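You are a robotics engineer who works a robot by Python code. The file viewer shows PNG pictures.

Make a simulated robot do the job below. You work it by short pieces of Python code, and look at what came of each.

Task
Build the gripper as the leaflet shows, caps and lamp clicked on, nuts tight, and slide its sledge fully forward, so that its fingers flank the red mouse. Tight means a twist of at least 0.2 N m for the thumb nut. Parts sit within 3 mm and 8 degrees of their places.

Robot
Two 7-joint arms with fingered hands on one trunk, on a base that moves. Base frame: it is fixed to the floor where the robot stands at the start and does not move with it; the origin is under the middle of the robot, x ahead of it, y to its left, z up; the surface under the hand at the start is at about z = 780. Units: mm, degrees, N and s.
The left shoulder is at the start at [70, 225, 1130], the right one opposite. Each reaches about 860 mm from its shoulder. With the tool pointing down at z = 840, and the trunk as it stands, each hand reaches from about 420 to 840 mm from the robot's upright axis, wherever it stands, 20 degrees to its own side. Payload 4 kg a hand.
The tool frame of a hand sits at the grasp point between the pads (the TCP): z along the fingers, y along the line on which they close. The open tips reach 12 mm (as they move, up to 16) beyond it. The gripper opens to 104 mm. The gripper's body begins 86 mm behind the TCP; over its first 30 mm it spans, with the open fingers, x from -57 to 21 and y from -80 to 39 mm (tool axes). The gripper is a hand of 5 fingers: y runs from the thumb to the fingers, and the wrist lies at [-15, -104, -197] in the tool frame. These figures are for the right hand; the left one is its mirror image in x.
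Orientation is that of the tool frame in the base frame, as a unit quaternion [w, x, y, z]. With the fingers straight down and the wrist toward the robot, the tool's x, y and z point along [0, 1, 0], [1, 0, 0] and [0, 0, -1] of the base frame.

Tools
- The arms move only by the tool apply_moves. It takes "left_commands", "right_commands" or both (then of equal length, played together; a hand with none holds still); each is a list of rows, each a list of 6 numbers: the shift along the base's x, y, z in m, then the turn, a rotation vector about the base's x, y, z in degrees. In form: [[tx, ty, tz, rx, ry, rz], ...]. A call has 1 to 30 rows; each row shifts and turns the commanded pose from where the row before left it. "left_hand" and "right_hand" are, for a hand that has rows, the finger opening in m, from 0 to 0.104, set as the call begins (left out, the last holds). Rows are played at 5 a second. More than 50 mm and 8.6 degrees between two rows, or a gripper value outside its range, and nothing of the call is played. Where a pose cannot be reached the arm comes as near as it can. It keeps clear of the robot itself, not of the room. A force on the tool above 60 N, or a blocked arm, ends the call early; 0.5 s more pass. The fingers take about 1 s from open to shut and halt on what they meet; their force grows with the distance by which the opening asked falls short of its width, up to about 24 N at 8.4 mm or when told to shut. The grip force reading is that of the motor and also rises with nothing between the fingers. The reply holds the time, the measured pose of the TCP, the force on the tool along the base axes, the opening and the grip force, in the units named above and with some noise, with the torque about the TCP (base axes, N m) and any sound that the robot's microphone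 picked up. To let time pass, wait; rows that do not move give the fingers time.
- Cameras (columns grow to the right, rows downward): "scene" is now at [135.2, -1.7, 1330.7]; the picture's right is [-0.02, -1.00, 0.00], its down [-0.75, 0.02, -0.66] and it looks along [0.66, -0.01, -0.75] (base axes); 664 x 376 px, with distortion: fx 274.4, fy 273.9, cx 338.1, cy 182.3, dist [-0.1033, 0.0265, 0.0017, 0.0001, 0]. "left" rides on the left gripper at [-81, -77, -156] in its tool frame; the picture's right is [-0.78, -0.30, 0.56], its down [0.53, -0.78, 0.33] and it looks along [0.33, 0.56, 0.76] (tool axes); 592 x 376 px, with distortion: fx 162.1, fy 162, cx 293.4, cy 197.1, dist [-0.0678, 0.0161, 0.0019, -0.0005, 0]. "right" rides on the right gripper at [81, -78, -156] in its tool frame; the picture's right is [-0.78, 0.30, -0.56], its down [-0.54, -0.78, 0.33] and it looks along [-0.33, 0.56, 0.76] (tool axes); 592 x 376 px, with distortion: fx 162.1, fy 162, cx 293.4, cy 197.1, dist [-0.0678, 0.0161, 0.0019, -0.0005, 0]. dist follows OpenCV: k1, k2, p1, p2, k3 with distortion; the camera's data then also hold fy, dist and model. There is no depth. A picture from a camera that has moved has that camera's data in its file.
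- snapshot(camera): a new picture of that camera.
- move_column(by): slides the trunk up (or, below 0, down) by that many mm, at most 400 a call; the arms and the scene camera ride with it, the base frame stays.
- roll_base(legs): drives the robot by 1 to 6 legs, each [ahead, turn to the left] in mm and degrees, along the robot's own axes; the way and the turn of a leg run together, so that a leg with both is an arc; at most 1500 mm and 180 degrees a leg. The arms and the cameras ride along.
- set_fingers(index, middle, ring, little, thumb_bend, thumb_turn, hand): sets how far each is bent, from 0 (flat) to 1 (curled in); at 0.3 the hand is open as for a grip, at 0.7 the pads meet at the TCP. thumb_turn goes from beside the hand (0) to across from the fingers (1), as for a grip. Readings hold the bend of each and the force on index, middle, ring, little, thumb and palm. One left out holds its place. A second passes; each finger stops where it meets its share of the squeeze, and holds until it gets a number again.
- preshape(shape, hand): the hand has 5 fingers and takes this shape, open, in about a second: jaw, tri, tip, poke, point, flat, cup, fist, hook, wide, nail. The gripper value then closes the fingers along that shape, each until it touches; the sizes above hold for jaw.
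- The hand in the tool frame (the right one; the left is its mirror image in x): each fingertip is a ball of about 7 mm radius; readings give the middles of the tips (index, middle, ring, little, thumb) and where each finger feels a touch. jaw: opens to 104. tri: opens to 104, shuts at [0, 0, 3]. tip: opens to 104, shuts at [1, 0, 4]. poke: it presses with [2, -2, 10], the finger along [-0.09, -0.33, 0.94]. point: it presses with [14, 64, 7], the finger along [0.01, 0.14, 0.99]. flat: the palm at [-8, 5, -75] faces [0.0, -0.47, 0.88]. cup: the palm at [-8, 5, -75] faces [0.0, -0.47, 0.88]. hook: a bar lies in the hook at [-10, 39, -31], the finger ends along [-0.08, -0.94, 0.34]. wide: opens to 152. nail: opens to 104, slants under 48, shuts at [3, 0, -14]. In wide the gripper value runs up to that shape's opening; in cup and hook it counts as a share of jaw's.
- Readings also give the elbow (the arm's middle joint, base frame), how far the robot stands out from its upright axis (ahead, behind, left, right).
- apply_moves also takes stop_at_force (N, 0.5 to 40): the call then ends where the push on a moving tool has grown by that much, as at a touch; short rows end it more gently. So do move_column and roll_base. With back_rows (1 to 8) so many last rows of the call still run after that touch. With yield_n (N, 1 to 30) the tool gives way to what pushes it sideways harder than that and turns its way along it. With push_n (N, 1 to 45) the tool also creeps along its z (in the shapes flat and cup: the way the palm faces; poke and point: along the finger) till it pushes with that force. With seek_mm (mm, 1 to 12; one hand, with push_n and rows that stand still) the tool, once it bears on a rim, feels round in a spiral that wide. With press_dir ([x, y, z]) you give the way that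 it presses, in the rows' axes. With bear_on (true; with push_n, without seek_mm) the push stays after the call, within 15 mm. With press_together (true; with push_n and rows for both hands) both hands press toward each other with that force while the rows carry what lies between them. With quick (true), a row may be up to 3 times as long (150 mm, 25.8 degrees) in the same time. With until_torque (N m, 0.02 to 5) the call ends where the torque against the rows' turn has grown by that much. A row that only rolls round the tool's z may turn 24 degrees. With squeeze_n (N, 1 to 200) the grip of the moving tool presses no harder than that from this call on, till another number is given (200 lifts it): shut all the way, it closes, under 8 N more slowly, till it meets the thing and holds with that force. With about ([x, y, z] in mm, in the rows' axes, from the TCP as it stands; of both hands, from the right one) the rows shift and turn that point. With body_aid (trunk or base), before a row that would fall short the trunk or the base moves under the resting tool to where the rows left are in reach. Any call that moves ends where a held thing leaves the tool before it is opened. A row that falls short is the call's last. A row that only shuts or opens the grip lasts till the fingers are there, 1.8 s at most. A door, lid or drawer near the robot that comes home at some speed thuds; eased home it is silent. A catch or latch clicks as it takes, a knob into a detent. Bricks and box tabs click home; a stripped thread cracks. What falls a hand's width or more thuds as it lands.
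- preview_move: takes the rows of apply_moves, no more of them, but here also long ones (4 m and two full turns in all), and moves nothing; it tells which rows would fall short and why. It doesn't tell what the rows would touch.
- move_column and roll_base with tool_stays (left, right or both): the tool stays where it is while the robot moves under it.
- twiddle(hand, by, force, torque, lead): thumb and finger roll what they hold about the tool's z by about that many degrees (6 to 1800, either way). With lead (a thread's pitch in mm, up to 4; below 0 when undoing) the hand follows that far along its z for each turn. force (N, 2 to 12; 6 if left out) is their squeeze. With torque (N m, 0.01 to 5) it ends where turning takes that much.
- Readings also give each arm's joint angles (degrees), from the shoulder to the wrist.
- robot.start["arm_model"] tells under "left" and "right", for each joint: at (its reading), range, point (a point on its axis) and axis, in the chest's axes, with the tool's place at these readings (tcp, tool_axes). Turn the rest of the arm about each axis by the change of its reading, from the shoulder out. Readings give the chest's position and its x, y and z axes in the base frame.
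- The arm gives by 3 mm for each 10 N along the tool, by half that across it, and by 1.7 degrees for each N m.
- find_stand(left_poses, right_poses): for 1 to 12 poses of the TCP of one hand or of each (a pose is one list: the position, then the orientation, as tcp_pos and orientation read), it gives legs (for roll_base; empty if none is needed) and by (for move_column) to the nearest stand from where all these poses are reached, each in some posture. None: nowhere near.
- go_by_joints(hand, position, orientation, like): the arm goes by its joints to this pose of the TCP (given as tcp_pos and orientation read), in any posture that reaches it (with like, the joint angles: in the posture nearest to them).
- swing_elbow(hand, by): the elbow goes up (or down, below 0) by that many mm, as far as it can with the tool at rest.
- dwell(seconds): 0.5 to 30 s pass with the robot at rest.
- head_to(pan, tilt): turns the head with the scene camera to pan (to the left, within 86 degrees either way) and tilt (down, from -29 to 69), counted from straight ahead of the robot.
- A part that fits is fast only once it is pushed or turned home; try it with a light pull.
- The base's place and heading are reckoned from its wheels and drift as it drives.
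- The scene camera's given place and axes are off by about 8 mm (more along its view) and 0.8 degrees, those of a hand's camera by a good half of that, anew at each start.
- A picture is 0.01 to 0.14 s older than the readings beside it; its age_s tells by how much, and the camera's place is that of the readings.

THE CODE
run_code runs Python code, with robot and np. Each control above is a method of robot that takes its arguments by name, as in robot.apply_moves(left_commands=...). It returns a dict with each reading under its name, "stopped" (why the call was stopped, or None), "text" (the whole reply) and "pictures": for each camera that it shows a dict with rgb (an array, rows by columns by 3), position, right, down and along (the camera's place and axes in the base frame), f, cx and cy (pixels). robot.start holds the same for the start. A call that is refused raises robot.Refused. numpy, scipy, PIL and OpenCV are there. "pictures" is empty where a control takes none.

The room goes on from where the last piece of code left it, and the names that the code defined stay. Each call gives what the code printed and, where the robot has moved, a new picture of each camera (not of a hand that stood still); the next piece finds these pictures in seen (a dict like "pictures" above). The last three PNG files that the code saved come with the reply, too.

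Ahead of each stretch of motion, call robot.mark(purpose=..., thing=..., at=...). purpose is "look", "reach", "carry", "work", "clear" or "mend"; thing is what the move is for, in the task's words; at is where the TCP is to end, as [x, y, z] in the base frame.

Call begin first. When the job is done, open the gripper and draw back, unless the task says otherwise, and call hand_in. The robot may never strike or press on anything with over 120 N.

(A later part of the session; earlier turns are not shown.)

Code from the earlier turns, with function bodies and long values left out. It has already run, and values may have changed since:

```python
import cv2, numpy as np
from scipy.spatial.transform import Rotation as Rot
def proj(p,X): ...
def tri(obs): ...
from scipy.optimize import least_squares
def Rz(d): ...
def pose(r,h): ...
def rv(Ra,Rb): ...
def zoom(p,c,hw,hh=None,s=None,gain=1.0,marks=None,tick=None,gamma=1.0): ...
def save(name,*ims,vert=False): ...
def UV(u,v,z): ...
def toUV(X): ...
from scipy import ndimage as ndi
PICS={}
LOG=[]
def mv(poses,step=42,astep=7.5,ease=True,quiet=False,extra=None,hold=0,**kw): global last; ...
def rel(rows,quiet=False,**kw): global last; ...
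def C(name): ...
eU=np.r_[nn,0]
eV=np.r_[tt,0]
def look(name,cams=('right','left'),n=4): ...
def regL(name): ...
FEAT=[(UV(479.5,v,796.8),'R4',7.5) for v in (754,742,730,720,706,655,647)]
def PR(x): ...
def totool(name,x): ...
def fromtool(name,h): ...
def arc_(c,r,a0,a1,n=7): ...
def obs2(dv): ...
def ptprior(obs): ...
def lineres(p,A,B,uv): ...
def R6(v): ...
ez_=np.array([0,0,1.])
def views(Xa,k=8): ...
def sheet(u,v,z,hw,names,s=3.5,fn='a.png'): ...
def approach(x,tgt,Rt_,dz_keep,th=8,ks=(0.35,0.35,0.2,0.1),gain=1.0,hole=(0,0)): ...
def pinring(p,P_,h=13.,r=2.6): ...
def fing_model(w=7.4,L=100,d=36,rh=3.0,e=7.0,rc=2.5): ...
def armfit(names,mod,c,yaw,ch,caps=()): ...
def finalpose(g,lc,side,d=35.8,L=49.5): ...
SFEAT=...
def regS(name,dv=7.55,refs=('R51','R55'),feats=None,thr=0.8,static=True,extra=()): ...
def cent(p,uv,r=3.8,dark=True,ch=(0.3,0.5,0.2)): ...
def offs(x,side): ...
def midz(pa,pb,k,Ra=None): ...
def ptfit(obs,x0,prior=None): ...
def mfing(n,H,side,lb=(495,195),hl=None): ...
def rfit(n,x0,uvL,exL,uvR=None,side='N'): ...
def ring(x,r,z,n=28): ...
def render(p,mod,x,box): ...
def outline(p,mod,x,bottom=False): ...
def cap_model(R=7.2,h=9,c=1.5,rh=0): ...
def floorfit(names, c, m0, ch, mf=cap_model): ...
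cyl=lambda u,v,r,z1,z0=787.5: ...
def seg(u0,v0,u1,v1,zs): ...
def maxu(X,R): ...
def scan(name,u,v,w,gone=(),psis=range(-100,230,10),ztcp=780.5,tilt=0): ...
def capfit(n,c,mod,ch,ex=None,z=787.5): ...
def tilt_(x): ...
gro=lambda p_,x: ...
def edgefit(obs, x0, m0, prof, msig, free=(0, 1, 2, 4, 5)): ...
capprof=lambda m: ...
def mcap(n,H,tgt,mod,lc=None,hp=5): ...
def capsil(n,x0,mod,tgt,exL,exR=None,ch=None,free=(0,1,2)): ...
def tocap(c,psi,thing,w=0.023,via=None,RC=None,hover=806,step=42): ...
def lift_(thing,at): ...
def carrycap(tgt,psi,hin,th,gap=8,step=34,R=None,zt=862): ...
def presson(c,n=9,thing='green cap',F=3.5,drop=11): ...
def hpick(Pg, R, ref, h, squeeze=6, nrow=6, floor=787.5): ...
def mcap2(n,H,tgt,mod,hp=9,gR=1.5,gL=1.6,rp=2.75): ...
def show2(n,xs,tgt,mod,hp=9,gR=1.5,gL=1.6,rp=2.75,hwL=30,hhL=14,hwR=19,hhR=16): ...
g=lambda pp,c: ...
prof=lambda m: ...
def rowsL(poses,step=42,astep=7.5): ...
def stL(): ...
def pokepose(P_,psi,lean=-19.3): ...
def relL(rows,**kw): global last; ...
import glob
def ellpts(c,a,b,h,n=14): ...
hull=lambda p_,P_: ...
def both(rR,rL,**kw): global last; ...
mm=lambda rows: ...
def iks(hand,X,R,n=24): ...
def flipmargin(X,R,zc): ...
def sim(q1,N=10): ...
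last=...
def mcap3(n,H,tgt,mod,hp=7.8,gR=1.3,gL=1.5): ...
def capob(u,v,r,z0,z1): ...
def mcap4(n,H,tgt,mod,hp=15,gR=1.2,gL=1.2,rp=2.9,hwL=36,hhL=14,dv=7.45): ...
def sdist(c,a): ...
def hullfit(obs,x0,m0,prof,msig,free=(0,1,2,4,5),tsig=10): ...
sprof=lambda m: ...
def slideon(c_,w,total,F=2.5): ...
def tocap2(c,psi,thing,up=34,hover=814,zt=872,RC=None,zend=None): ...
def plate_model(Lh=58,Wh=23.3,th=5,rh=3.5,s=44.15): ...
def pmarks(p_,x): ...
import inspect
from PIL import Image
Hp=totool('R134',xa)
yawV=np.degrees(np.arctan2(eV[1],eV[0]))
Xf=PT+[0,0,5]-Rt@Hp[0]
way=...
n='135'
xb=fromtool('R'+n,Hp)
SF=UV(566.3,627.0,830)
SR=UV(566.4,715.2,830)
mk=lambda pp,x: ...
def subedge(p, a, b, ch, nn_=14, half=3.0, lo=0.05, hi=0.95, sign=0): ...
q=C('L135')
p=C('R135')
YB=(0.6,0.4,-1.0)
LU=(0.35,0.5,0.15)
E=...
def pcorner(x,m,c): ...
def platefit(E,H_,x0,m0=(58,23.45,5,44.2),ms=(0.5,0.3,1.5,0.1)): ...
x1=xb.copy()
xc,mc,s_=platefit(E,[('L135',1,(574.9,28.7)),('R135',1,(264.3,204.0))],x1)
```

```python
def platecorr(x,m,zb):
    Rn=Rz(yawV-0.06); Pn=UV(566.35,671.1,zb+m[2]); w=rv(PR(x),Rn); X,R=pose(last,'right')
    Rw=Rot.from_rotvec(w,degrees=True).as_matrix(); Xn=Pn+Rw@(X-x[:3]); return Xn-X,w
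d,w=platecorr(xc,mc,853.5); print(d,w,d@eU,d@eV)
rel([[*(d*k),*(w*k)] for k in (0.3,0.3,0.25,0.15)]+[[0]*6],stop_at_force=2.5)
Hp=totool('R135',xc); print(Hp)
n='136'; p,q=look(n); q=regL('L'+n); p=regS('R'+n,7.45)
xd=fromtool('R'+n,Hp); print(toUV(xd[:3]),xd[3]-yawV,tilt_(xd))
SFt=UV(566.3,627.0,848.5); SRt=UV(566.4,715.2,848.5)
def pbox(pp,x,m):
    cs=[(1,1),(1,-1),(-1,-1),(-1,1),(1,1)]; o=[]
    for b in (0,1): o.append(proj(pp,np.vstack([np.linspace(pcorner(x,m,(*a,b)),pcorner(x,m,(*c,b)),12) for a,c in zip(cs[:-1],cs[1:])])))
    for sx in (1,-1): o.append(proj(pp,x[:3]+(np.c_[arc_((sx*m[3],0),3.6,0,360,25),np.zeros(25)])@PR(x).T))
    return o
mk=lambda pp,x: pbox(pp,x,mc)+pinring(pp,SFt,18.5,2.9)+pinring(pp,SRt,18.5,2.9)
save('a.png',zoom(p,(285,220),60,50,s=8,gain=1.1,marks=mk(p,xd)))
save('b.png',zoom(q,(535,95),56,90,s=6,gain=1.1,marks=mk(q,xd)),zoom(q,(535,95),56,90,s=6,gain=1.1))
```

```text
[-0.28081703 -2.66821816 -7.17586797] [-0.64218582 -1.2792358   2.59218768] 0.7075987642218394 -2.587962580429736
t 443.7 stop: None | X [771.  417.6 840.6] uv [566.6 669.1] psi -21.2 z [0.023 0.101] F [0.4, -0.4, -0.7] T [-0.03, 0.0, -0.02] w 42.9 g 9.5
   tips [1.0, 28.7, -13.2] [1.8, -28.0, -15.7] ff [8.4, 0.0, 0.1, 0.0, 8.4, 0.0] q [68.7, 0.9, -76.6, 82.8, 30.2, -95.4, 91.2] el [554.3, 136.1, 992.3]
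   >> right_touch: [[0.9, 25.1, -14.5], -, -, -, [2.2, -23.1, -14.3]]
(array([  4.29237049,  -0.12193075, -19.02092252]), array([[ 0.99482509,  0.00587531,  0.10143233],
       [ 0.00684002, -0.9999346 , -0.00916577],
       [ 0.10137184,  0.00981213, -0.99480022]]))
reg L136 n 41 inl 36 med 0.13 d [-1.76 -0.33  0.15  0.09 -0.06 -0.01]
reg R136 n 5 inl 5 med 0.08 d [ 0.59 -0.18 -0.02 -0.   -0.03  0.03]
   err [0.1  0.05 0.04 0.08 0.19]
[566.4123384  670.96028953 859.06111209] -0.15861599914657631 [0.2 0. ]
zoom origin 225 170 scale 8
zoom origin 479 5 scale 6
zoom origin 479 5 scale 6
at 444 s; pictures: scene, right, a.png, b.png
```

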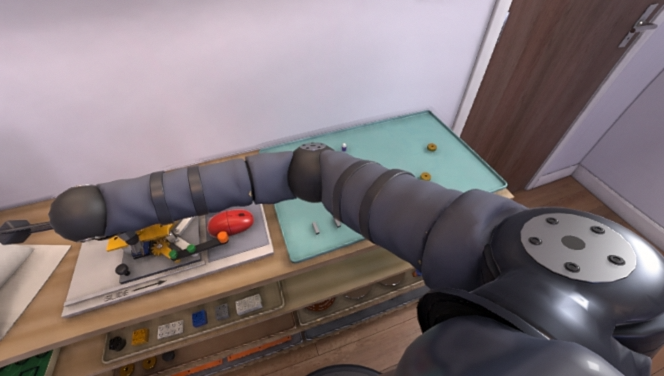

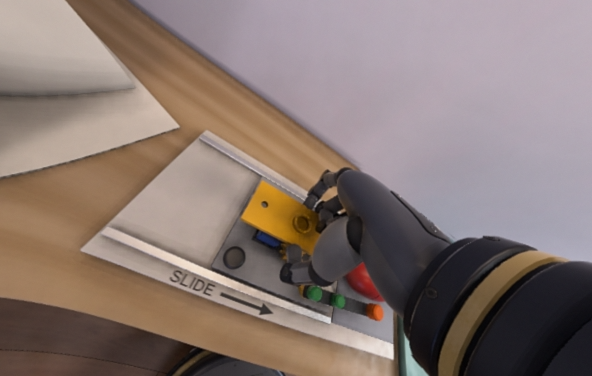

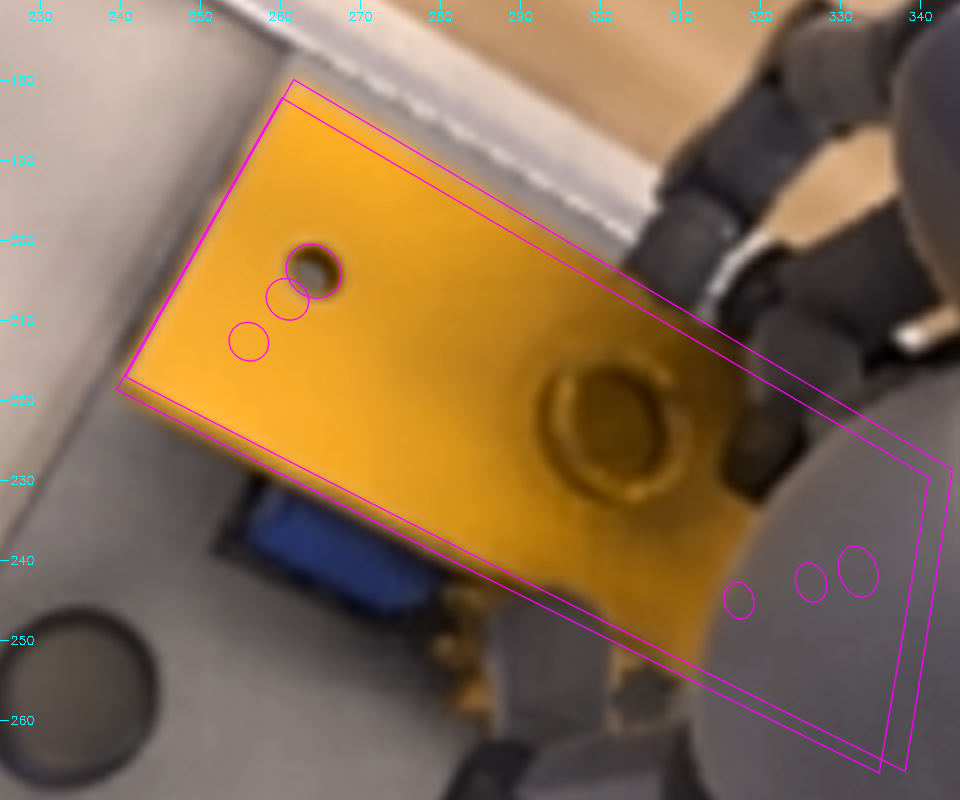

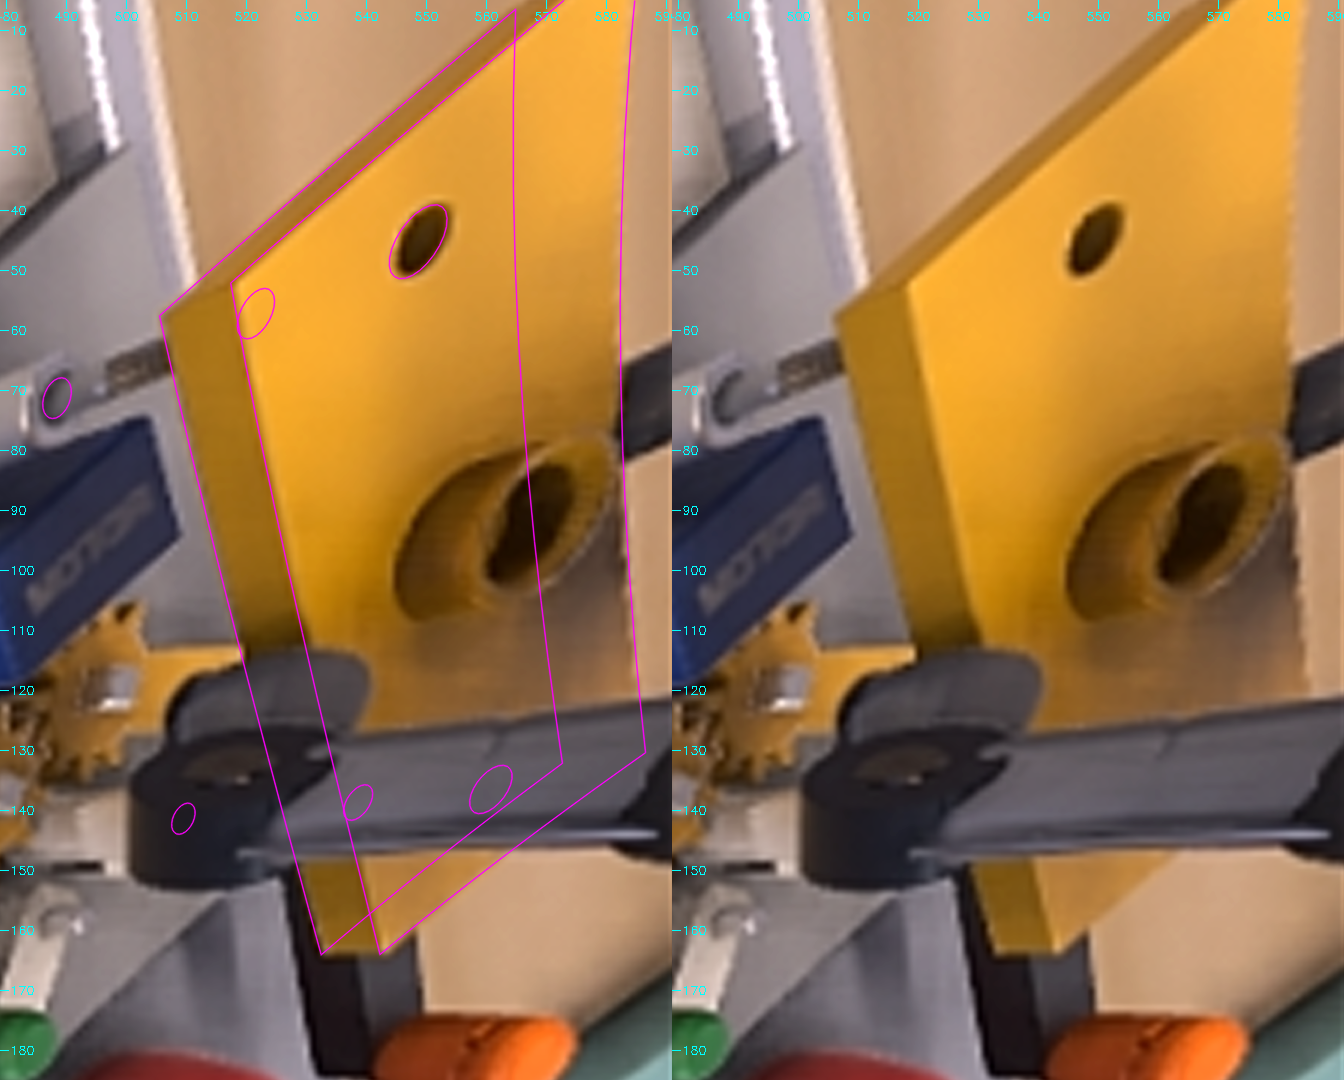

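```python
Xa=pose(last,'right')[0].copy()
rel([R6(eV*0.1-1.2*ez_)]+[R6(-1.6*ez_)]*5+[R6(-3*ez_)]*4+[R6(-2*ez_)]*2+[R6(-1*ez_)],stop_at_force=3)
print('dz',pose(last,'right')[0]-Xa)
n='137'; p,q=look(n); q=regL('L'+n); p=regS('R'+n,7.45)
xd=fromtool('R'+n,Hp); print(toUV(xd[:3]),xd[3]-yawV,tilt_(xd))
save('a.png',zoom(p,(285,220),60,50,s=8,gain=1.1,marks=mk(p,xd)))
save('b.png',zoom(q,(510,105),56,75,s=6,gain=1.1,marks=mk(q,xd)),zoom(q,(510,105),56,75,s=6,gain=1.1))
```

```text
t 446.6 stop: stopped in row 12 (right hand): the force on the tool changed by as much as was asked; the commanded pose now lies on the row's line, as far along as the tool got | X [772.2 417.8 819.8] uv [567.7 669.8] psi -21.2 z [0.024 0.099] F [-1.4, 0.3, 1.8] T [0.0, 0.03, -0.02] w 42.9 g 9.8
   tips [1.0, 28.7, -13.2] [1.3, -28.7, -14.5] ff [8.2, 0.1, 0.0, 0.1, 8.2, 0.0] q [66.9, 0.8, -77.6, 81.7, 28.5, -93.6, 91.6] el [552.3, 132.3, 985.3]
   >> right_touch: [[1.4, 23.8, -13.7], -, -, -, [1.1, -24.3, -15.0]]
   >> stopped in row 12 (right hand): the force on the tool changed by as much as was asked; the commanded pose now lies on the row's line, as far along as the tool got
dz [  1.2   0.2 -20.8]
reg L137 n 41 inl 34 med 0.11 d [-1.8  -0.29  0.04  0.09 -0.06 -0.  ]
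reg R137 n 6 inl 6 med 0.10 d [-0.14 -0.2  -0.32  0.    0.    0.03]
   err [0.11 0.04 0.04 0.12 0.1  0.25]
[566.80427455 671.42038977 839.73124525] -0.1866475788330888 [0. 0.]
zoom origin 225 170 scale 8
zoom origin 454 30 scale 6
zoom origin 454 30 scale 6
at 447 s; pictures: scene, right, a.png, b.png
```

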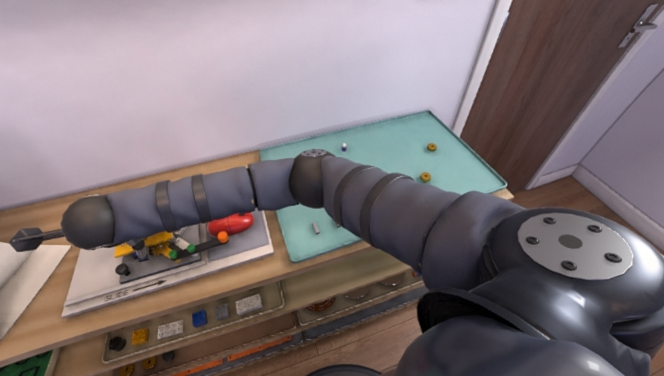

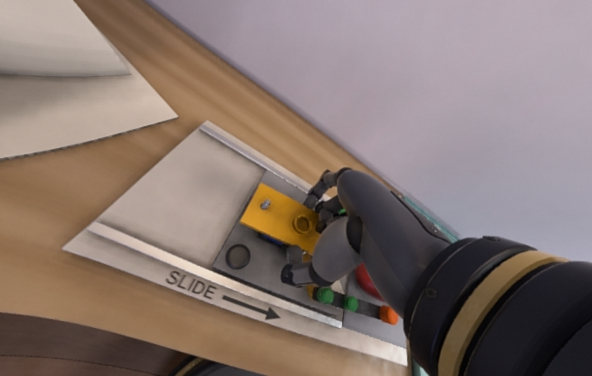

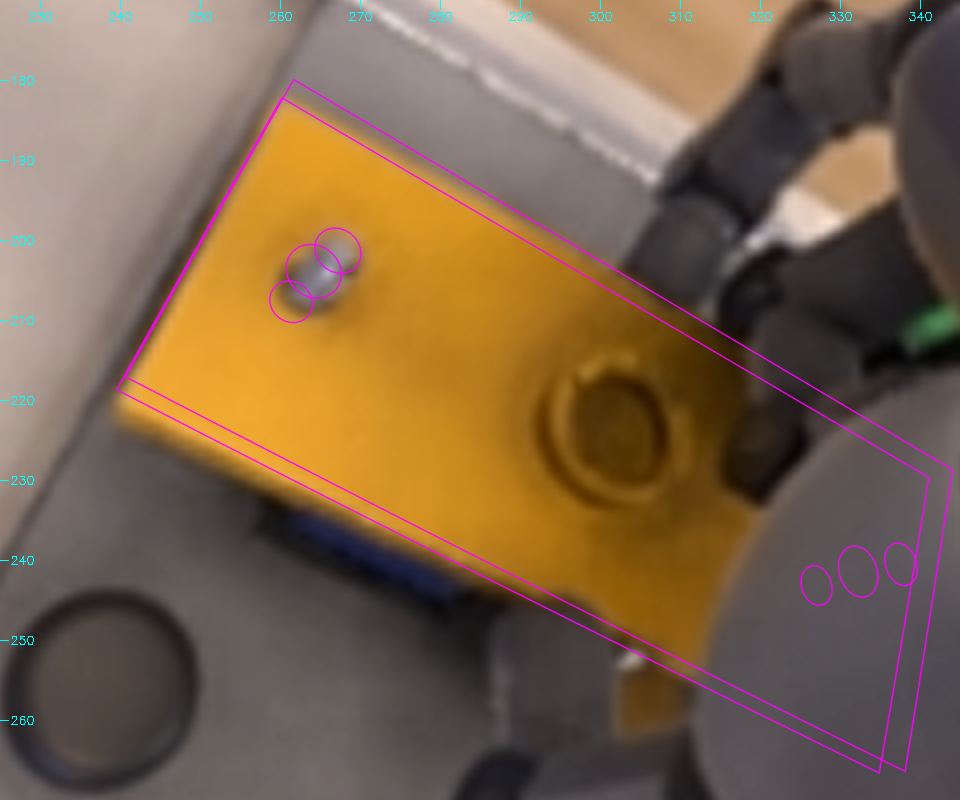

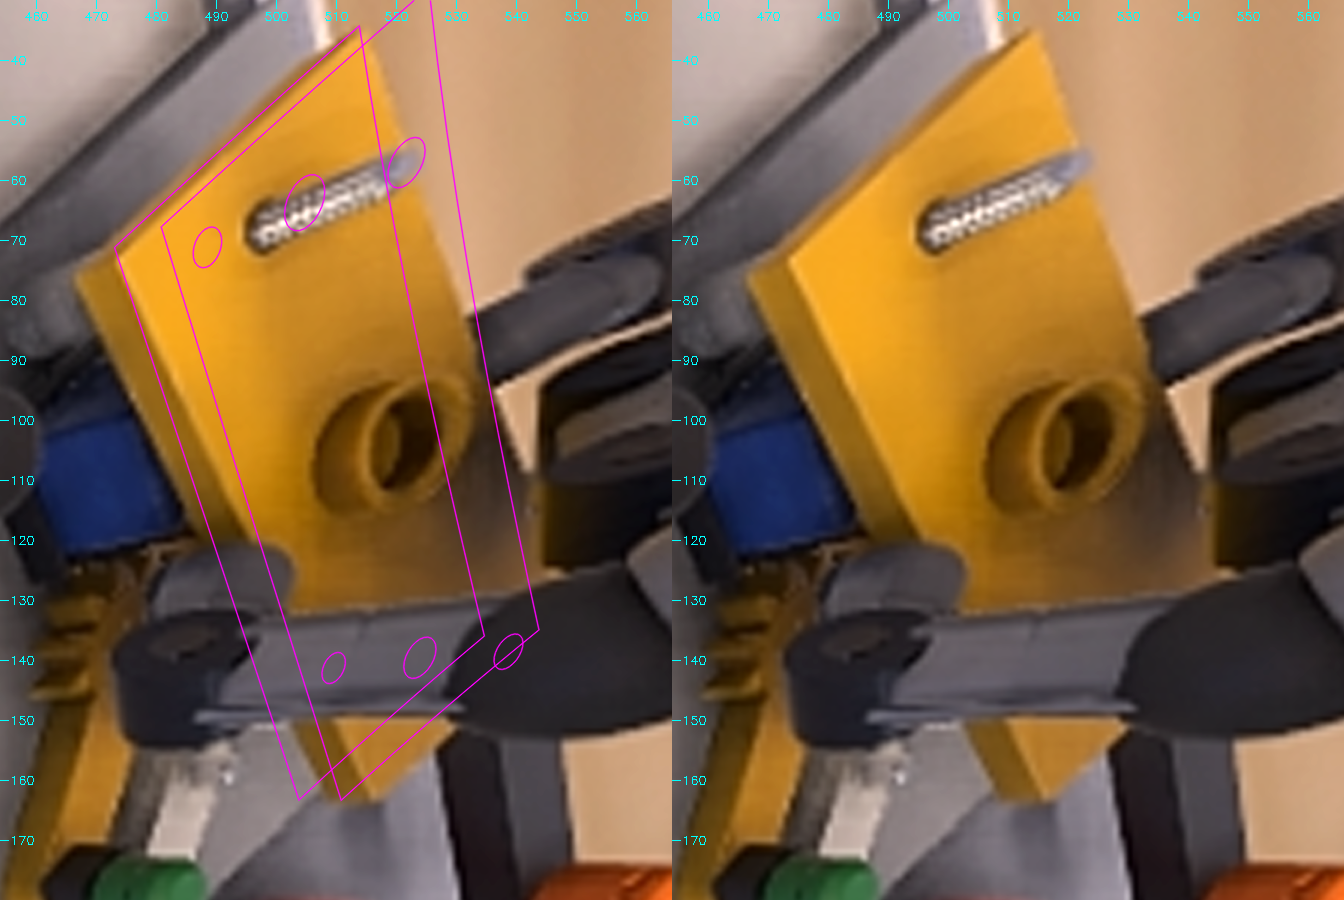

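```python
Xa=pose(last,'right')[0].copy()
rel([R6(-eU*0.5-eV*0.2-0.6*ez_),R6(-eU*0.3-0.9*ez_)]+[R6(-1.0*ez_)]*5,stop_at_force=4)
print('dz',pose(last,'right')[0]-Xa)
n='138'; p,q=look(n); q=regL('L'+n); p=regS('R'+n,7.45)
xn=np.r_[UV(566.35,671.1,835.2),yawV,0,0]
save('a.png',zoom(p,(285,220),60,50,s=8,gain=1.1,marks=mk(p,xn)))
save('b.png',zoom(q,(510,105),56,75,s=6,gain=1.1,marks=mk(q,xn)),zoom(q,(510,105),56,75,s=6,gain=1.1))
```

```text
t 448.6 stop: stopped in row 7 (right hand): the force on the tool changed by as much as was asked; the commanded pose now lies on the row's line, as far along as the tool got | X [770.4 416.6 817.1] uv [566.4 668. ] psi -21.2 z [0.024 0.099] F [0.6, 0.3, 1.7] T [-0.02, 0.03, -0.05] w 43.1 g 10.2
   tips [1.0, 28.7, -13.2] [1.3, -28.7, -14.5] ff [8.2, 0.0, 0.1, 0.0, 6.8, 0.0] q [66.4, 1.0, -77.7, 81.9, 28.2, -93.5, 91.7] el [546.9, 130.4, 980.5]
   >> right_touch: [[1.2, 24.4, -14.0], -, -, -, [0.9, -22.8, -14.5]]
   >> stopped in row 7 (right hand): the force on the tool changed by as much as was asked; the commanded pose now lies on the row's line, as far along as the tool got
dz [-1.8 -1.2 -2.7]
reg L138 n 41 inl 35 med 0.12 d [-1.72 -0.39  0.13  0.09 -0.06 -0.01]
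reg R138 n 5 inl 5 med 0.08 d [ 0.28  0.19 -0.46  0.02 -0.02  0.03]
   err [0.08 0.05 0.05 0.11 0.27]
zoom origin 225 170 scale 8
zoom origin 454 30 scale 6
zoom origin 454 30 scale 6
at 449 s; pictures: scene, right, a.png, b.png
```

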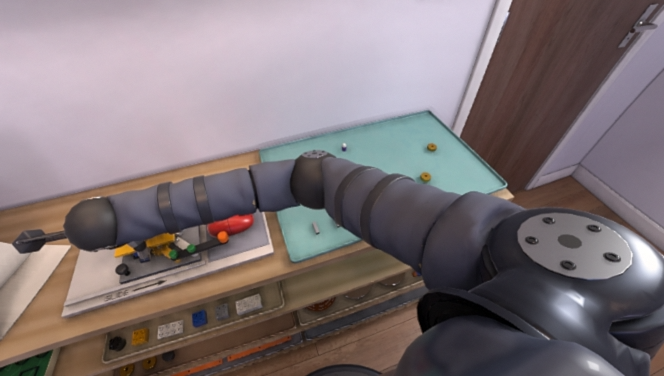

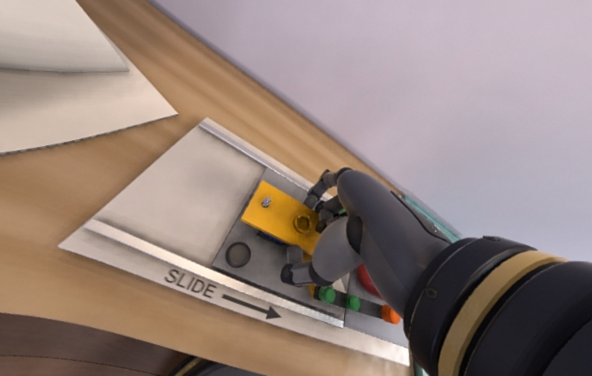

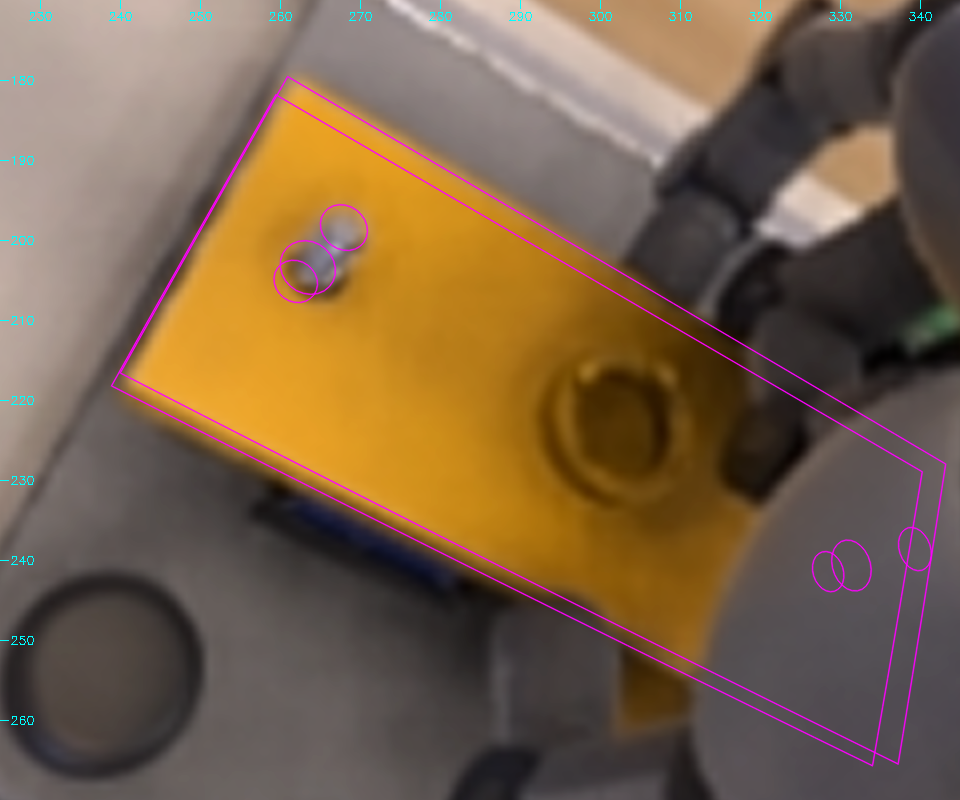

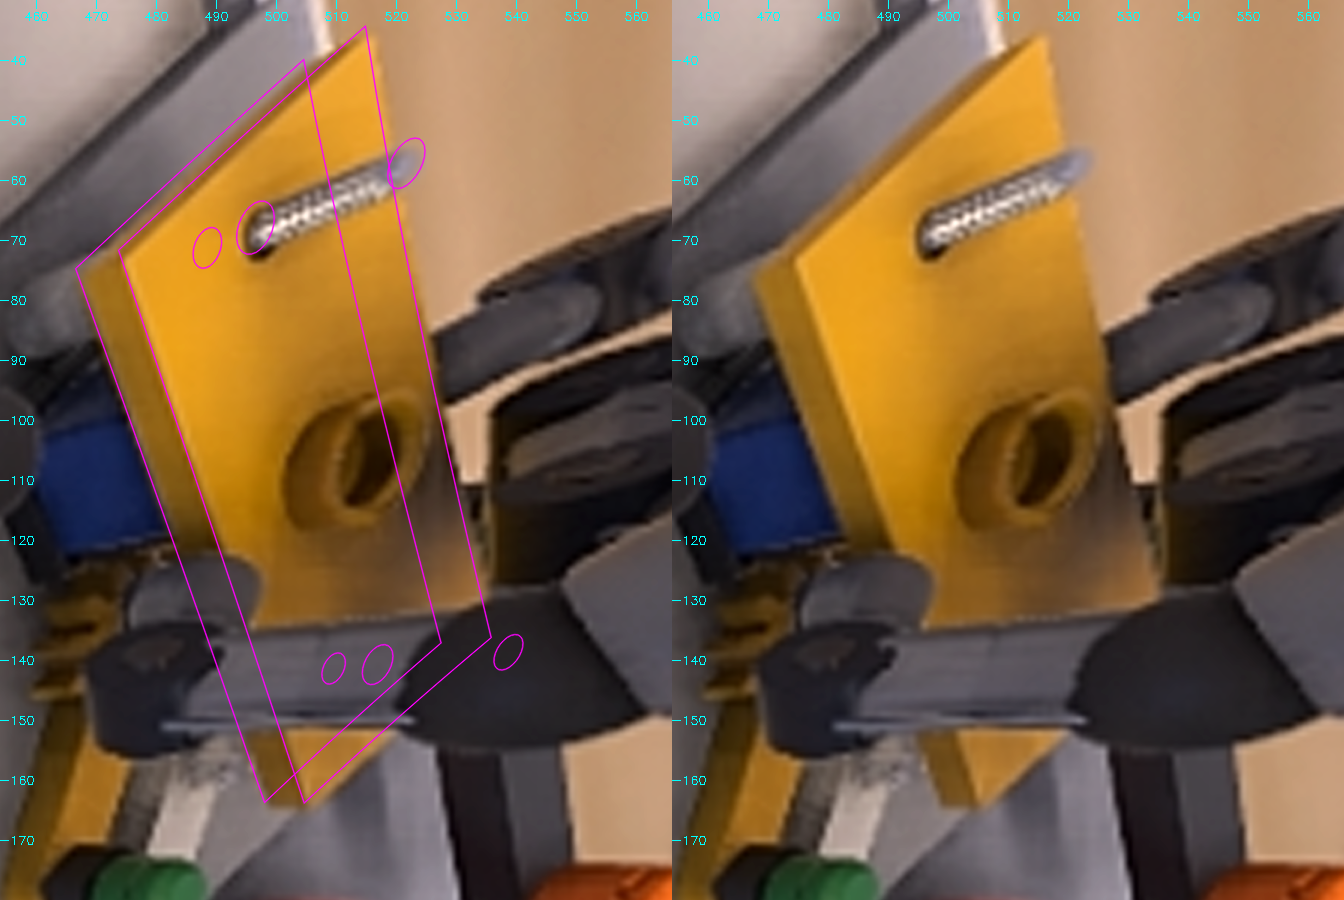

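```python
N1=UV(542.6,14.5,801); N2=UV(636.5,-69,801)
res=[]
for k in PICS:
    try: pp=C(k)
    except Exception: continue
    for j,N_ in enumerate((N1,N2)):
        dvec=N_-pp['position']; 
        if dvec@pp['along']<30: continue
        c=proj(pp,N_)
        if 15<c[0]<577 and 15<c[1]<361 and np.degrees(np.arccos(dvec@pp['along']/np.linalg.norm(dvec)))<65:
            sz=np.linalg.norm(proj(pp,N_+eU*13)-proj(pp,N_-eU*13)); el=np.degrees(np.arcsin(-dvec[2]/np.linalg.norm(dvec)))
            res.append((j,k,round(sz,1),round(el),round(np.linalg.norm(dvec))))
for j in (0,1): print(sorted([r for r in res if r[0]==j],key=lambda r:-r[2])[:25]); print(sorted([r for r in res if r[0]==j],key=lambda r:r[3])[:12])
```

```text
[(0, 'R92', np.float64(114.6), 60, 160), (0, 'R42', np.float64(54.4), 79, 159), (0, 'R41', np.float64(53.4), 79, 163), (0, 'R68', np.float64(31.9), 66, 165), (0, 'R69', np.float64(31.3), 66, 169), (0, 'R133', np.float64(31.2), 54, 171), (0, 'R66', np.float64(30.7), 62, 169), (0, 'R132', np.float64(29.1), 57, 184), (0, 'R67', np.float64(28.1), 67, 162), (0, 'R65', np.float64(27.8), 65, 187), (0, 'R131', np.float64(27.5), 57, 193), (0, 'R89', np.float64(27.3), 70, 164), (0, 'R134', np.float64(27.1), 59, 197), (0, 'R128', np.float64(26.7), 59, 180), (0, 'R127', np.float64(26.5), 60, 183), (0, 'R88', np.float64(26.1), 71, 173), (0, 'R97', np.float64(18.3), 47, 220), (0, 'R96', np.float64(17.9), 48, 220), (0, 'R130', np.float64(17.7), 37, 243), (0, 'L104', np.float64(17.6), 14, 664), (0, 'L105', np.float64(17.4), 14, 664), (0, 'L106', np.float64(17.4), 14, 662), (0, 'L107', np.float64(17.4), 14, 664), (0, 'L108', np.float64(17.4), 14, 664), (0, 'R50', np.float64(17.3), 22, 407)]
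[(0, 'L2', np.float64(11.6), 11, 823), (0, 'L3', np.float64(11.6), 11, 823), (0, 'L5', np.float64(11.4), 11, 829), (0, 'L6', np.float64(11.4), 11, 829), (0, 'L9', np.float64(11.4), 11, 829), (0, 'L10', np.float64(11.4), 11, 829), (0, 'L11', np.float64(11.4), 11, 829), (0, 'L12', np.float64(11.4), 11, 829), (0, 'L13', np.float64(11.4), 11, 829), (0, 'L20', np.float64(11.4), 11, 829), (0, 'L21', np.float64(11.4), 11, 829), (0, 'L22', np.float64(11.4), 11, 829)]
[(1, 'R67', np.float64(109.7), 65, 165), (1, 'R28', np.float64(46.6), 74, 114), (1, 'R29', np.float64(42.1), 78, 139), (1, 'R27', np.float64(41.6), 78, 142), (1, 'R42', np.float64(27.1), 58, 185), (1, 'R41', np.float64(26.8), 59, 186), (1, 'R123', np.float64(26.3), 70, 181), (1, 'R122', np.float64(25.8), 70, 181), (1, 'R93', np.float64(20.8), 52, 169), (1, 'R92', np.float64(20.5), 53, 174), (1, 'R89', np.float64(16.4), 41, 234), (1, 'R88', np.float64(16.0), 43, 239), (1, 'R138', np.float64(14.0), 12, 835), (1, 'R137', np.float64(13.8), 13, 837), (1, 'R132', np.float64(13.6), 43, 227), (1, 'R133', np.float64(13.6), 39, 217), (1, 'R131', np.float64(13.3), 44, 235), (1, 'R134', np.float64(13.3), 45, 238), (1, 'R127', np.float64(13.1), 43, 234), (1, 'R128', np.float64(13.0), 41, 232), (1, 'R97', np.float64(12.8), 31, 317), (1, 'R96', np.float64(12.6), 31, 318), (1, 'R136', np.float64(12.6), 14, 841), (1, 'R50', np.float64(12.2), 18, 512), (1, 'R49', np.float64(11.9), 19, 510)]
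[(1, 'R63', np.float64(10.2), 11, 774), (1, 'R64', np.float64(10.2), 11, 773), (1, 'R75', np.float64(9.8), 11, 783), (1, 'R12', np.float64(10.7), 12, 862), (1, 'R60', np.float64(10.2), 12, 772), (1, 'R61', np.float64(9.7), 12, 778), (1, 'R62', np.float64(10.1), 12, 776), (1, 'L104', np.float64(11.5), 12, 770), (1, 'L105', np.float64(11.4), 12, 770), (1, 'L106', np.float64(11.4), 12, 768), (1, 'L107', np.float64(11.4), 12, 770), (1, 'L108', np.float64(11.4), 12, 770)]
at 449 s; pictures: none, as the robot has not moved
```

```python
ims=[]
for k,N_,hw in (('R133',N1,24),('R68',N1,24),('R130',N1,16),('R133',N2,12),('R93',N2,20),('L106',N1,12),('L138',N1,12),('R50',N1,12)):
    pp=C(k); im=zoom(pp,proj(pp,N_-[0,0,5]),hw,hw,s=int(192/hw),gain=1.2); cv2.putText(im,k,(300,370),0,0.7,(0,0,255),2); ims.append(im)
Image.fromarray(np.vstack([np.hstack(ims[:4]),np.hstack(ims[4:])])).save('a.png')
ims=[]
for k,N_,hw in (('R28',N2,32),('R42',N2,24),('R123',N2,24),('R42',N1,32)):
    pp=C(k); im=zoom(pp,proj(pp,N_-[0,0,5]),hw,hw,s=int(192/hw),gain=1.2); cv2.putText(im,k,(300,370),0,0.7,(0,0,255),2); ims.append(im)
save('b.png',*ims)
import os,glob; print(glob.glob('*.png'))
```

```text
zoom origin 131 119 scale 8
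zoom origin 238 257 scale 8
zoom origin 248 104 scale 12
zoom origin 265 125 scale 16
zoom origin 227 153 scale 9
zoom origin 423 8 scale 16
zoom origin 537 334 scale 16
zoom origin 406 313 scale 16
Traceback (most recent call last):
  File "code297", line 4, in <module>
    Image.fromarray(np.vstack([np.hstack(ims[:4]),np.hstack(ims[4:])])).save('a.png')
                                                  ~~~~~~~~~^^^^^^^^^
ValueError: all the input array dimensions except for the concatenation axis must match exactly, but along dimension 0, the array at index 0 has size 360 and the array at index 1 has size 384
at 449 s; pictures: none, as the robot has not moved
```

```python
ims=[cv2.resize(i,(384,384)) for i in ims]
Image.fromarray(np.vstack([np.hstack(ims[:4]),np.hstack(ims[4:])])).save('a.png')
ims=[]
for k,N_,hw in (('R28',N2,32),('R42',N2,24),('R123',N2,24),('R42',N1,32)):
    pp=C(k); im=zoom(pp,proj(pp,N_-[0,0,5]),hw,hw,s=int(192/hw),gain=1.2); cv2.putText(im,k,(300,370),0,0.7,(0,0,255),2); ims.append(im)
save('b.png',*ims)
import os,glob; print(glob.glob('*.png')); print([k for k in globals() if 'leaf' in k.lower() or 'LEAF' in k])
```

```text
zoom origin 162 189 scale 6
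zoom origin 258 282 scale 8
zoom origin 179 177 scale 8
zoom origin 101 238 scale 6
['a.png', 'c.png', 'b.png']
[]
at 449 s; pictures: a.png, b.png
```

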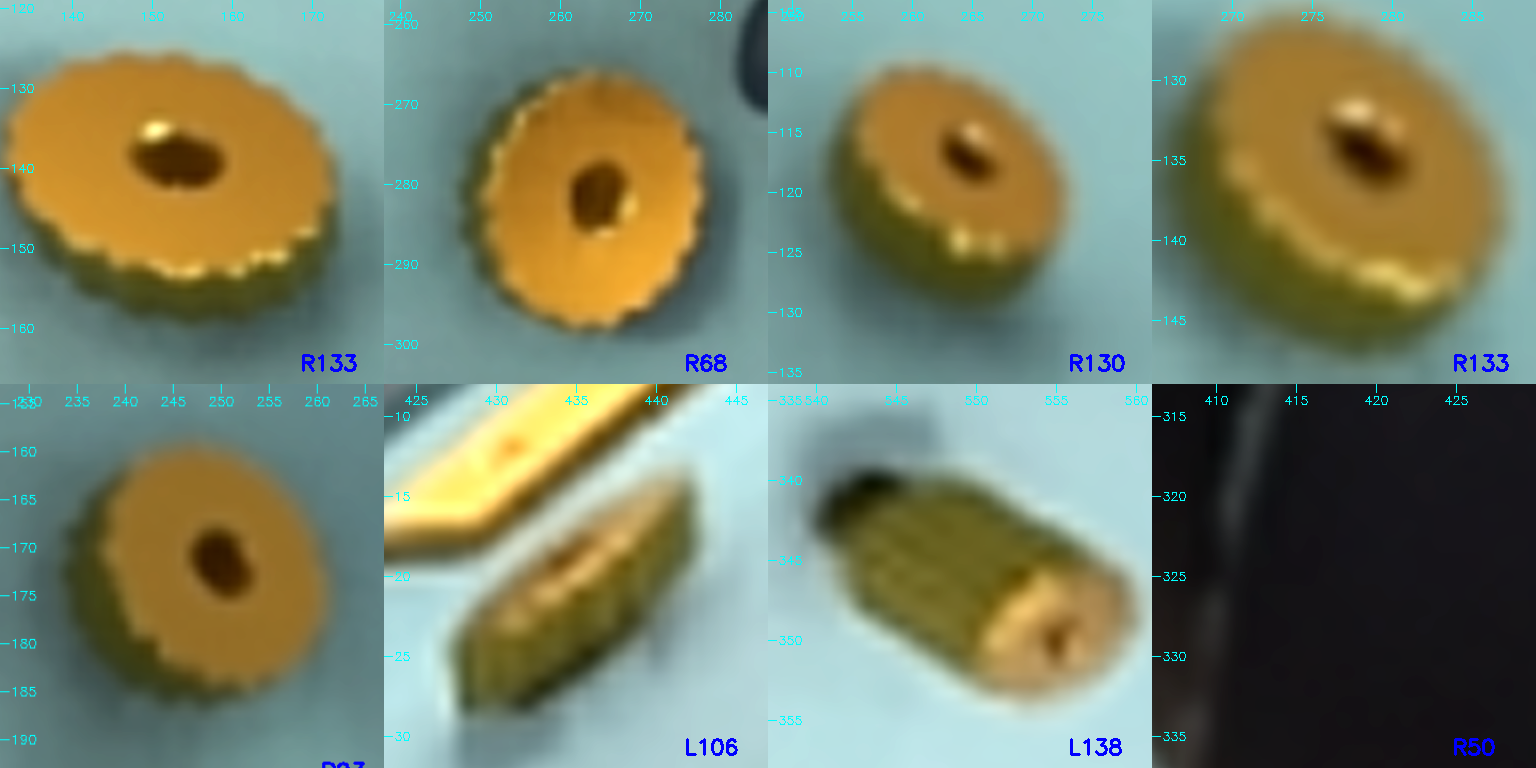

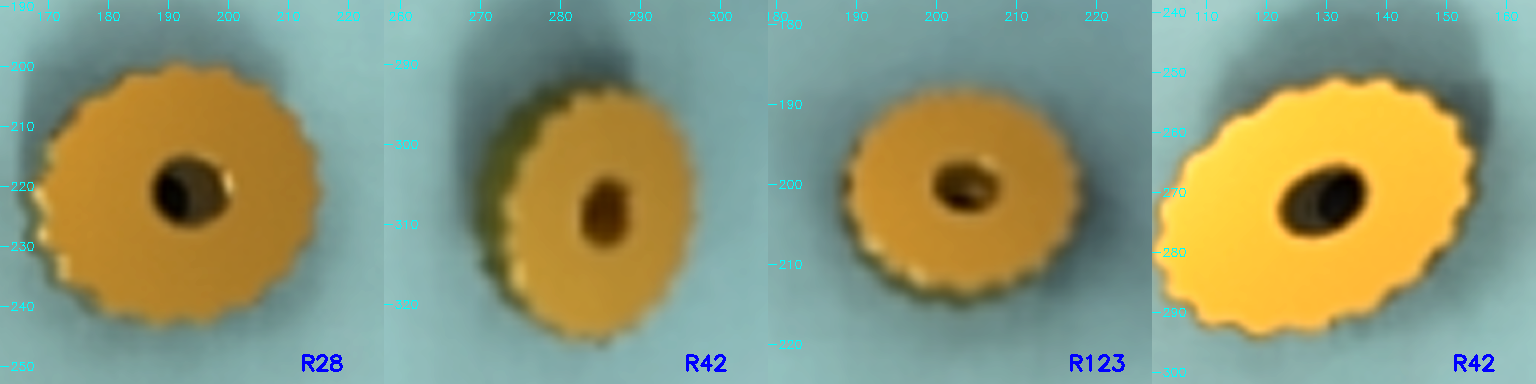

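```python
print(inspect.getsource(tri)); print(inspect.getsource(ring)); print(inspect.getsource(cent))
N1t=tri([('R133',(153.1,138.6)),('R68',(264.9,281.6)),('R130',(265.0,116.9)),('R42',(129.3,271.6))]) if 'obs' in str(inspect.signature(tri)) or len(inspect.signature(tri).parameters)<=2 else None
print(N1t)
```

```text
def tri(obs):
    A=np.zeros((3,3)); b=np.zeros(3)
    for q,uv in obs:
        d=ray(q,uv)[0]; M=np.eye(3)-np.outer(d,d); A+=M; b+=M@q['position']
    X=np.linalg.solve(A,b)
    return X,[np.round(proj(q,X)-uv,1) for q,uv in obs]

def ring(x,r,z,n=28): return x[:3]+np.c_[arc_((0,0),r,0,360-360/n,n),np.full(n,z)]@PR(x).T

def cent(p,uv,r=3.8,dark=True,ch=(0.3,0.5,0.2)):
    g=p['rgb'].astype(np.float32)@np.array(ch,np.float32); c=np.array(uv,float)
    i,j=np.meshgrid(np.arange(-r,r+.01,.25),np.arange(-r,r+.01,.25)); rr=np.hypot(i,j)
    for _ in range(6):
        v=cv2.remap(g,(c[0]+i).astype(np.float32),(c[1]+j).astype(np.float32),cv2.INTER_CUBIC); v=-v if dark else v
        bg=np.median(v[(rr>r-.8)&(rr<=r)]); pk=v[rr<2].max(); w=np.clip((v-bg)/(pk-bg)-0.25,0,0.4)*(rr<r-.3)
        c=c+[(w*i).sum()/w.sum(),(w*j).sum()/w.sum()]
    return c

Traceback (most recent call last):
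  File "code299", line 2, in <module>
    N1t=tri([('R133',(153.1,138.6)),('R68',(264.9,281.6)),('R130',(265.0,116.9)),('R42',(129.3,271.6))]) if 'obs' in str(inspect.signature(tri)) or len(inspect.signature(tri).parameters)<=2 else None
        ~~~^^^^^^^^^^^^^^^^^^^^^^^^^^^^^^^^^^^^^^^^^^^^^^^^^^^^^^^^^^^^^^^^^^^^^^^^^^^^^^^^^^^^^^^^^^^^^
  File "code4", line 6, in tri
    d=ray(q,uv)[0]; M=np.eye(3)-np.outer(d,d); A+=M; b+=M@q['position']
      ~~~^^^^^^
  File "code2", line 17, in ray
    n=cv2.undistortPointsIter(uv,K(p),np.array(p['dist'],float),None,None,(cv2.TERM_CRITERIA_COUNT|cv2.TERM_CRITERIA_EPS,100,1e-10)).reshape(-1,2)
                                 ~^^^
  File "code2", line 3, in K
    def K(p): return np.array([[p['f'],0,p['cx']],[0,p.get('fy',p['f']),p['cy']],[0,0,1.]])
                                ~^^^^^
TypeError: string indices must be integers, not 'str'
at 449 s; pictures: none, as the robot has not moved
```

```python
N1t,e=tri([(C(k),px) for k,px in [('R133',(153.1,138.6)),('R68',(264.9,281.6)),('R130',(265.0,116.9)),('R42',(129.3,271.6))]]); print(toUV(N1t),e)
N2t,e=tri([(C(k),px) for k,px in [('R133',(278.3,133.8)),('R93',(250.2,171.7)),('R28',(193.8,220.7)),('R42',(285.6,208.4)),('R123',(203.7,200.3))]]); print(toUV(N2t),e)
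def nutmk(pp,x,R_=13,h=9,rc=6,H=13): 
    cl=lambda a:np.vstack([a,a[:1]]); return [cl(proj(pp,ring(x,r,z,40))) for r,z in ((R_,0),(R_,-h),(3.3,0),(rc,-H))]
ims=[]
for k,N_,hw in (('R133',N1t,24),('R68',N1t,24),('R130',N1t,16),('R133',N2t,12),('R93',N2t,20),('L106',N1t,12),('R42',N2t,24),('R28',N2t,32)):
    pp=C(k); im=zoom(pp,proj(pp,N_-[0,0,5]),hw,hw,s=int(192/hw),gain=1.2,marks=nutmk(pp,np.r_[N_,0,0,0])); cv2.putText(im,k,(300,350),0,0.7,(0,0,255),2); ims.append(cv2.resize(im,(384,384)))
Image.fromarray(np.vstack([np.hstack(ims[:4]),np.hstack(ims[4:])])).save('a.png')
# tip shape data from the log
seen_=set()
for r in LOG:
    try:
        T=np.array(r['right_fingertips']); 
        if T[0][2]>-3 and T[1][2]<-30:
            k=round(r['right_gripper_width'])
            if k not in seen_: seen_.add(k); print(r['time'],r['right_gripper_width'],T[0],T[4],T[1],r.get('right_touch'),r['right_finger forces'])
    except Exception as ex: pass
```

```text
[541.9891687   14.51251828 801.87510003] [array([0.8, 0.2]), array([-0., -1.]), array([ 0.2, -0.2]), array([ 0.7, -1. ])]
[627.35510069 -52.34297249 829.67756242] [array([ -2.2, -20.7]), array([ -1.8, -22.7]), array([ -9.8, -37.3]), array([ 0.2, 92.9]), array([-21.4, -18.5])]
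zoom origin 131 119 scale 8
zoom origin 239 256 scale 8
zoom origin 248 103 scale 12
zoom origin 262 104 scale 16
zoom origin 225 131 scale 9
zoom origin 423 8 scale 16
zoom origin 259 276 scale 8
zoom origin 149 154 scale 6
20.6 45.2 [ 0.1 30.   4. ] [ -0.7 -31.4   3.2] [ -9.1  -4.4 -47. ] None [0.0, 0.1, 0.0, 0.0, 0.0, 0.0]
21.9 16.7 [-0.1 19.1  4.1] [ -0.4 -15.1   2.7] [ -9.1  -4.4 -47. ] [[-1.0, 12.7, 6.0], None, None, None, [-1.4, -7.7, 5.0]] [0.8, 0.0, 0.0, 0.0, 1.1, 0.1]
30.0 44.4 [-0.1 30.1  4.1] [ -0.3 -29.9   3.5] [ -8.5  -4.5 -47.8] None [0.0, 0.0, 0.0, 0.0, 0.0, 0.1]
44.5 54.6 [-0.2 35.   4.5] [  0.4 -36.1   2.9] [ -8.5  -4.5 -47.8] None [0.0, 0.0, 0.0, 0.0, 0.1, 0.0]
46.0 34.2 [ 0.3 23.   4.5] [ -0.6 -27.2   3.1] [ -8.8  -4.  -52. ] [[0.4, 18.9, 4.5], None, None, None, [0.1, -20.9, 2.8]] [8.1, 0.0, 0.0, 0.0, 8.2, 0.0]
49.7 32.2 [ 0.3 23.   4.5] [ -0.6 -27.2   3.1] [ -8.5  -1.9 -59.2] [[-0.3, 18.5, 4.5], None, None, None, [-0.1, -20.9, 3.0]] [7.4, 0.1, 0.0, 0.0, 7.5, 0.0]
55.4 52.0 [-0.9 33.5  4.1] [  0.  -34.5   2.9] [ -8.2  -4.1 -48.8] None [0.0, 0.0, 0.1, 0.1, 0.0, 0.1]
59.5 31.0 [ 0.1 22.5  3.8] [  0.7 -22.6   3.4] [ -9.   -3.9 -47.3] None [0.0, 0.0, 0.0, 0.0, 0.0, 0.0]
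62.6 20.4 [-0.3 16.8  3.9] [ -0.6 -18.    3.7] [ -9.   -3.9 -47.3] None [0.0, 0.1, 0.0, 0.0, 0.1, 0.0]
63.5 11.3 [1.3 4.8 2. ] [ 0.3 -8.5  1.2] [ -8.1  -3.2 -51.4] [[-0.3, 4.5, 9.6], None, None, None, [-1.4, -9.1, 8.4]] [8.0, 0.1, 0.0, 0.0, 7.7, 0.0]
64.5 32.9 [ 1.  22.   3.6] [  0.  -26.4   3.2] [ -8.2  -4.1 -46.8] None [0.0, 0.0, 0.0, 0.0, 0.1, 0.0]
at 449 s; pictures: a.png
```

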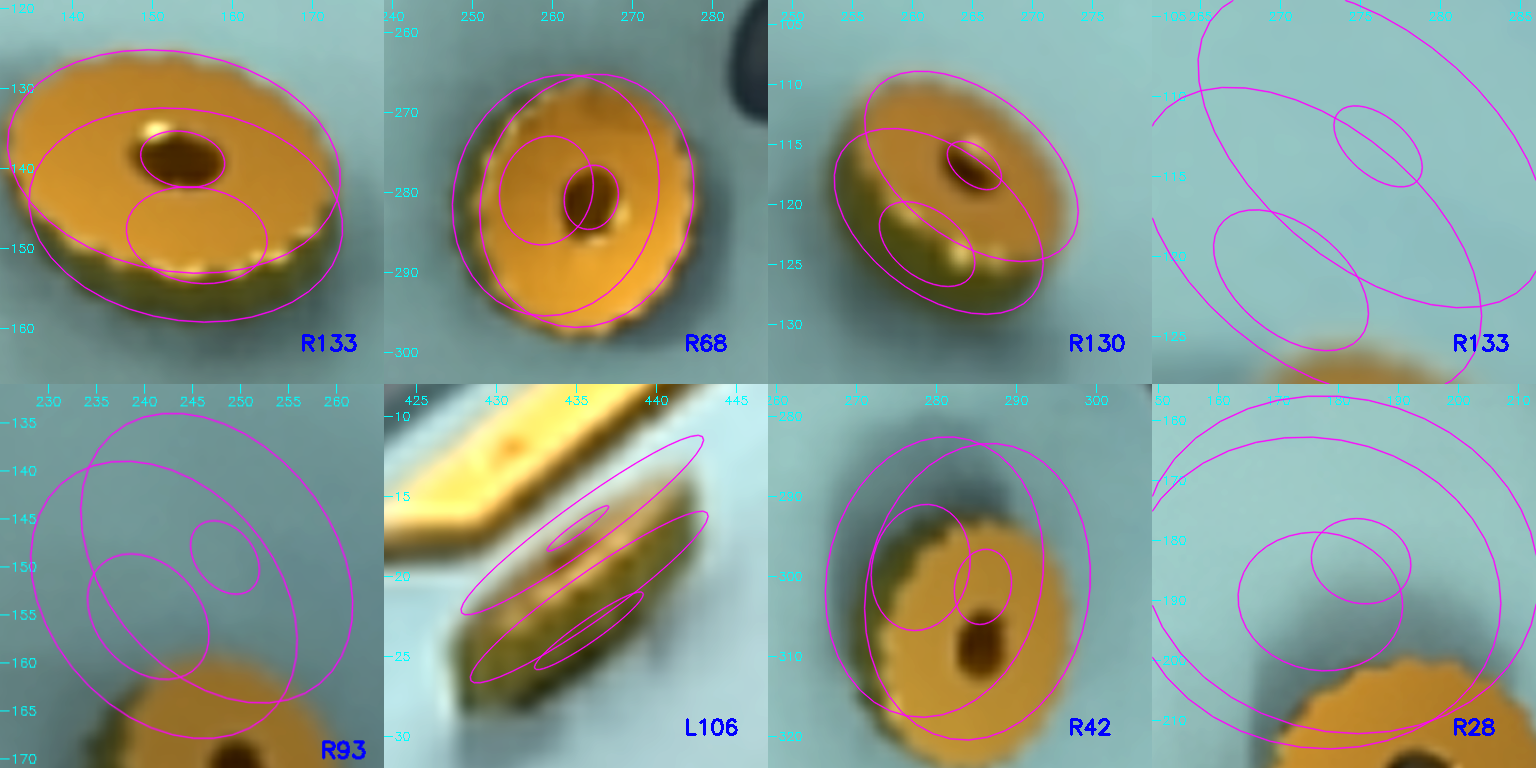

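```python
N2t,e=tri([(C(k),px) for k,px in [('R133',(278.3,133.8)),('R93',(250.2,171.7)),('R28',(193.8,220.7)),('R42',(285.6,308.4)),('R123',(203.7,200.3))]]); print(toUV(N2t),e)
q=C('L135'); print(toUV(q['position']))
zs=np.arange(830,850,0.1)
import matplotlib; matplotlib.use('Agg')
ims=[zoom(C(k),(508,64),22,14,s=18,gain=1.1,marks=[proj(C(k),UV(566.4,715.2,z)) for z in (835,840,845,848.5)]) for k in ('L133','L135','L138')]
save('a.png',*ims,vert=True)
for k in ('L133','L135','L138'):
    pp=C(k); P2=proj(pp,np.array([UV(566.4,715.2,z)-2.9*(np.r_[(UV(566.4,715.2,0)-pp['position'])[:2],0]/np.linalg.norm((UV(566.4,715.2,0)-pp['position'])[:2])) for z in zs]))
    g=ndi.map_coordinates(pp['rgb'].astype(float).mean(2),[P2[:,1],P2[:,0]],order=3); m=(zs>836)&(zs<847); y=g[m]-np.polyval(np.polyfit(zs[m]-840,g[m],3),zs[m]-840)
    ps=np.arange(0.8,3.5,0.02); A=[abs((y*np.exp(2j*np.pi*zs[m]/a)).sum()) for a in ps]; print(k,ps[np.argmax(A)],np.round(max(A)/len(y),1))
```

```text
[635.3139618  -69.12464582 802.98510893] [array([1.1, 0.5]), array([-0.6,  0.3]), array([ 1.3, -0.6]), array([-0.9,  0.3]), array([-0.5, -1.1])]
[337.60957304 800.58791142 965.78046863]
Traceback (most recent call last):
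  File "code301", line 4, in <module>
    import matplotlib; matplotlib.use('Agg')
    ^^^^^^^^^^^^^^^^^
ModuleNotFoundError: No module named 'matplotlib'
at 449 s; pictures: none, as the robot has not moved
```

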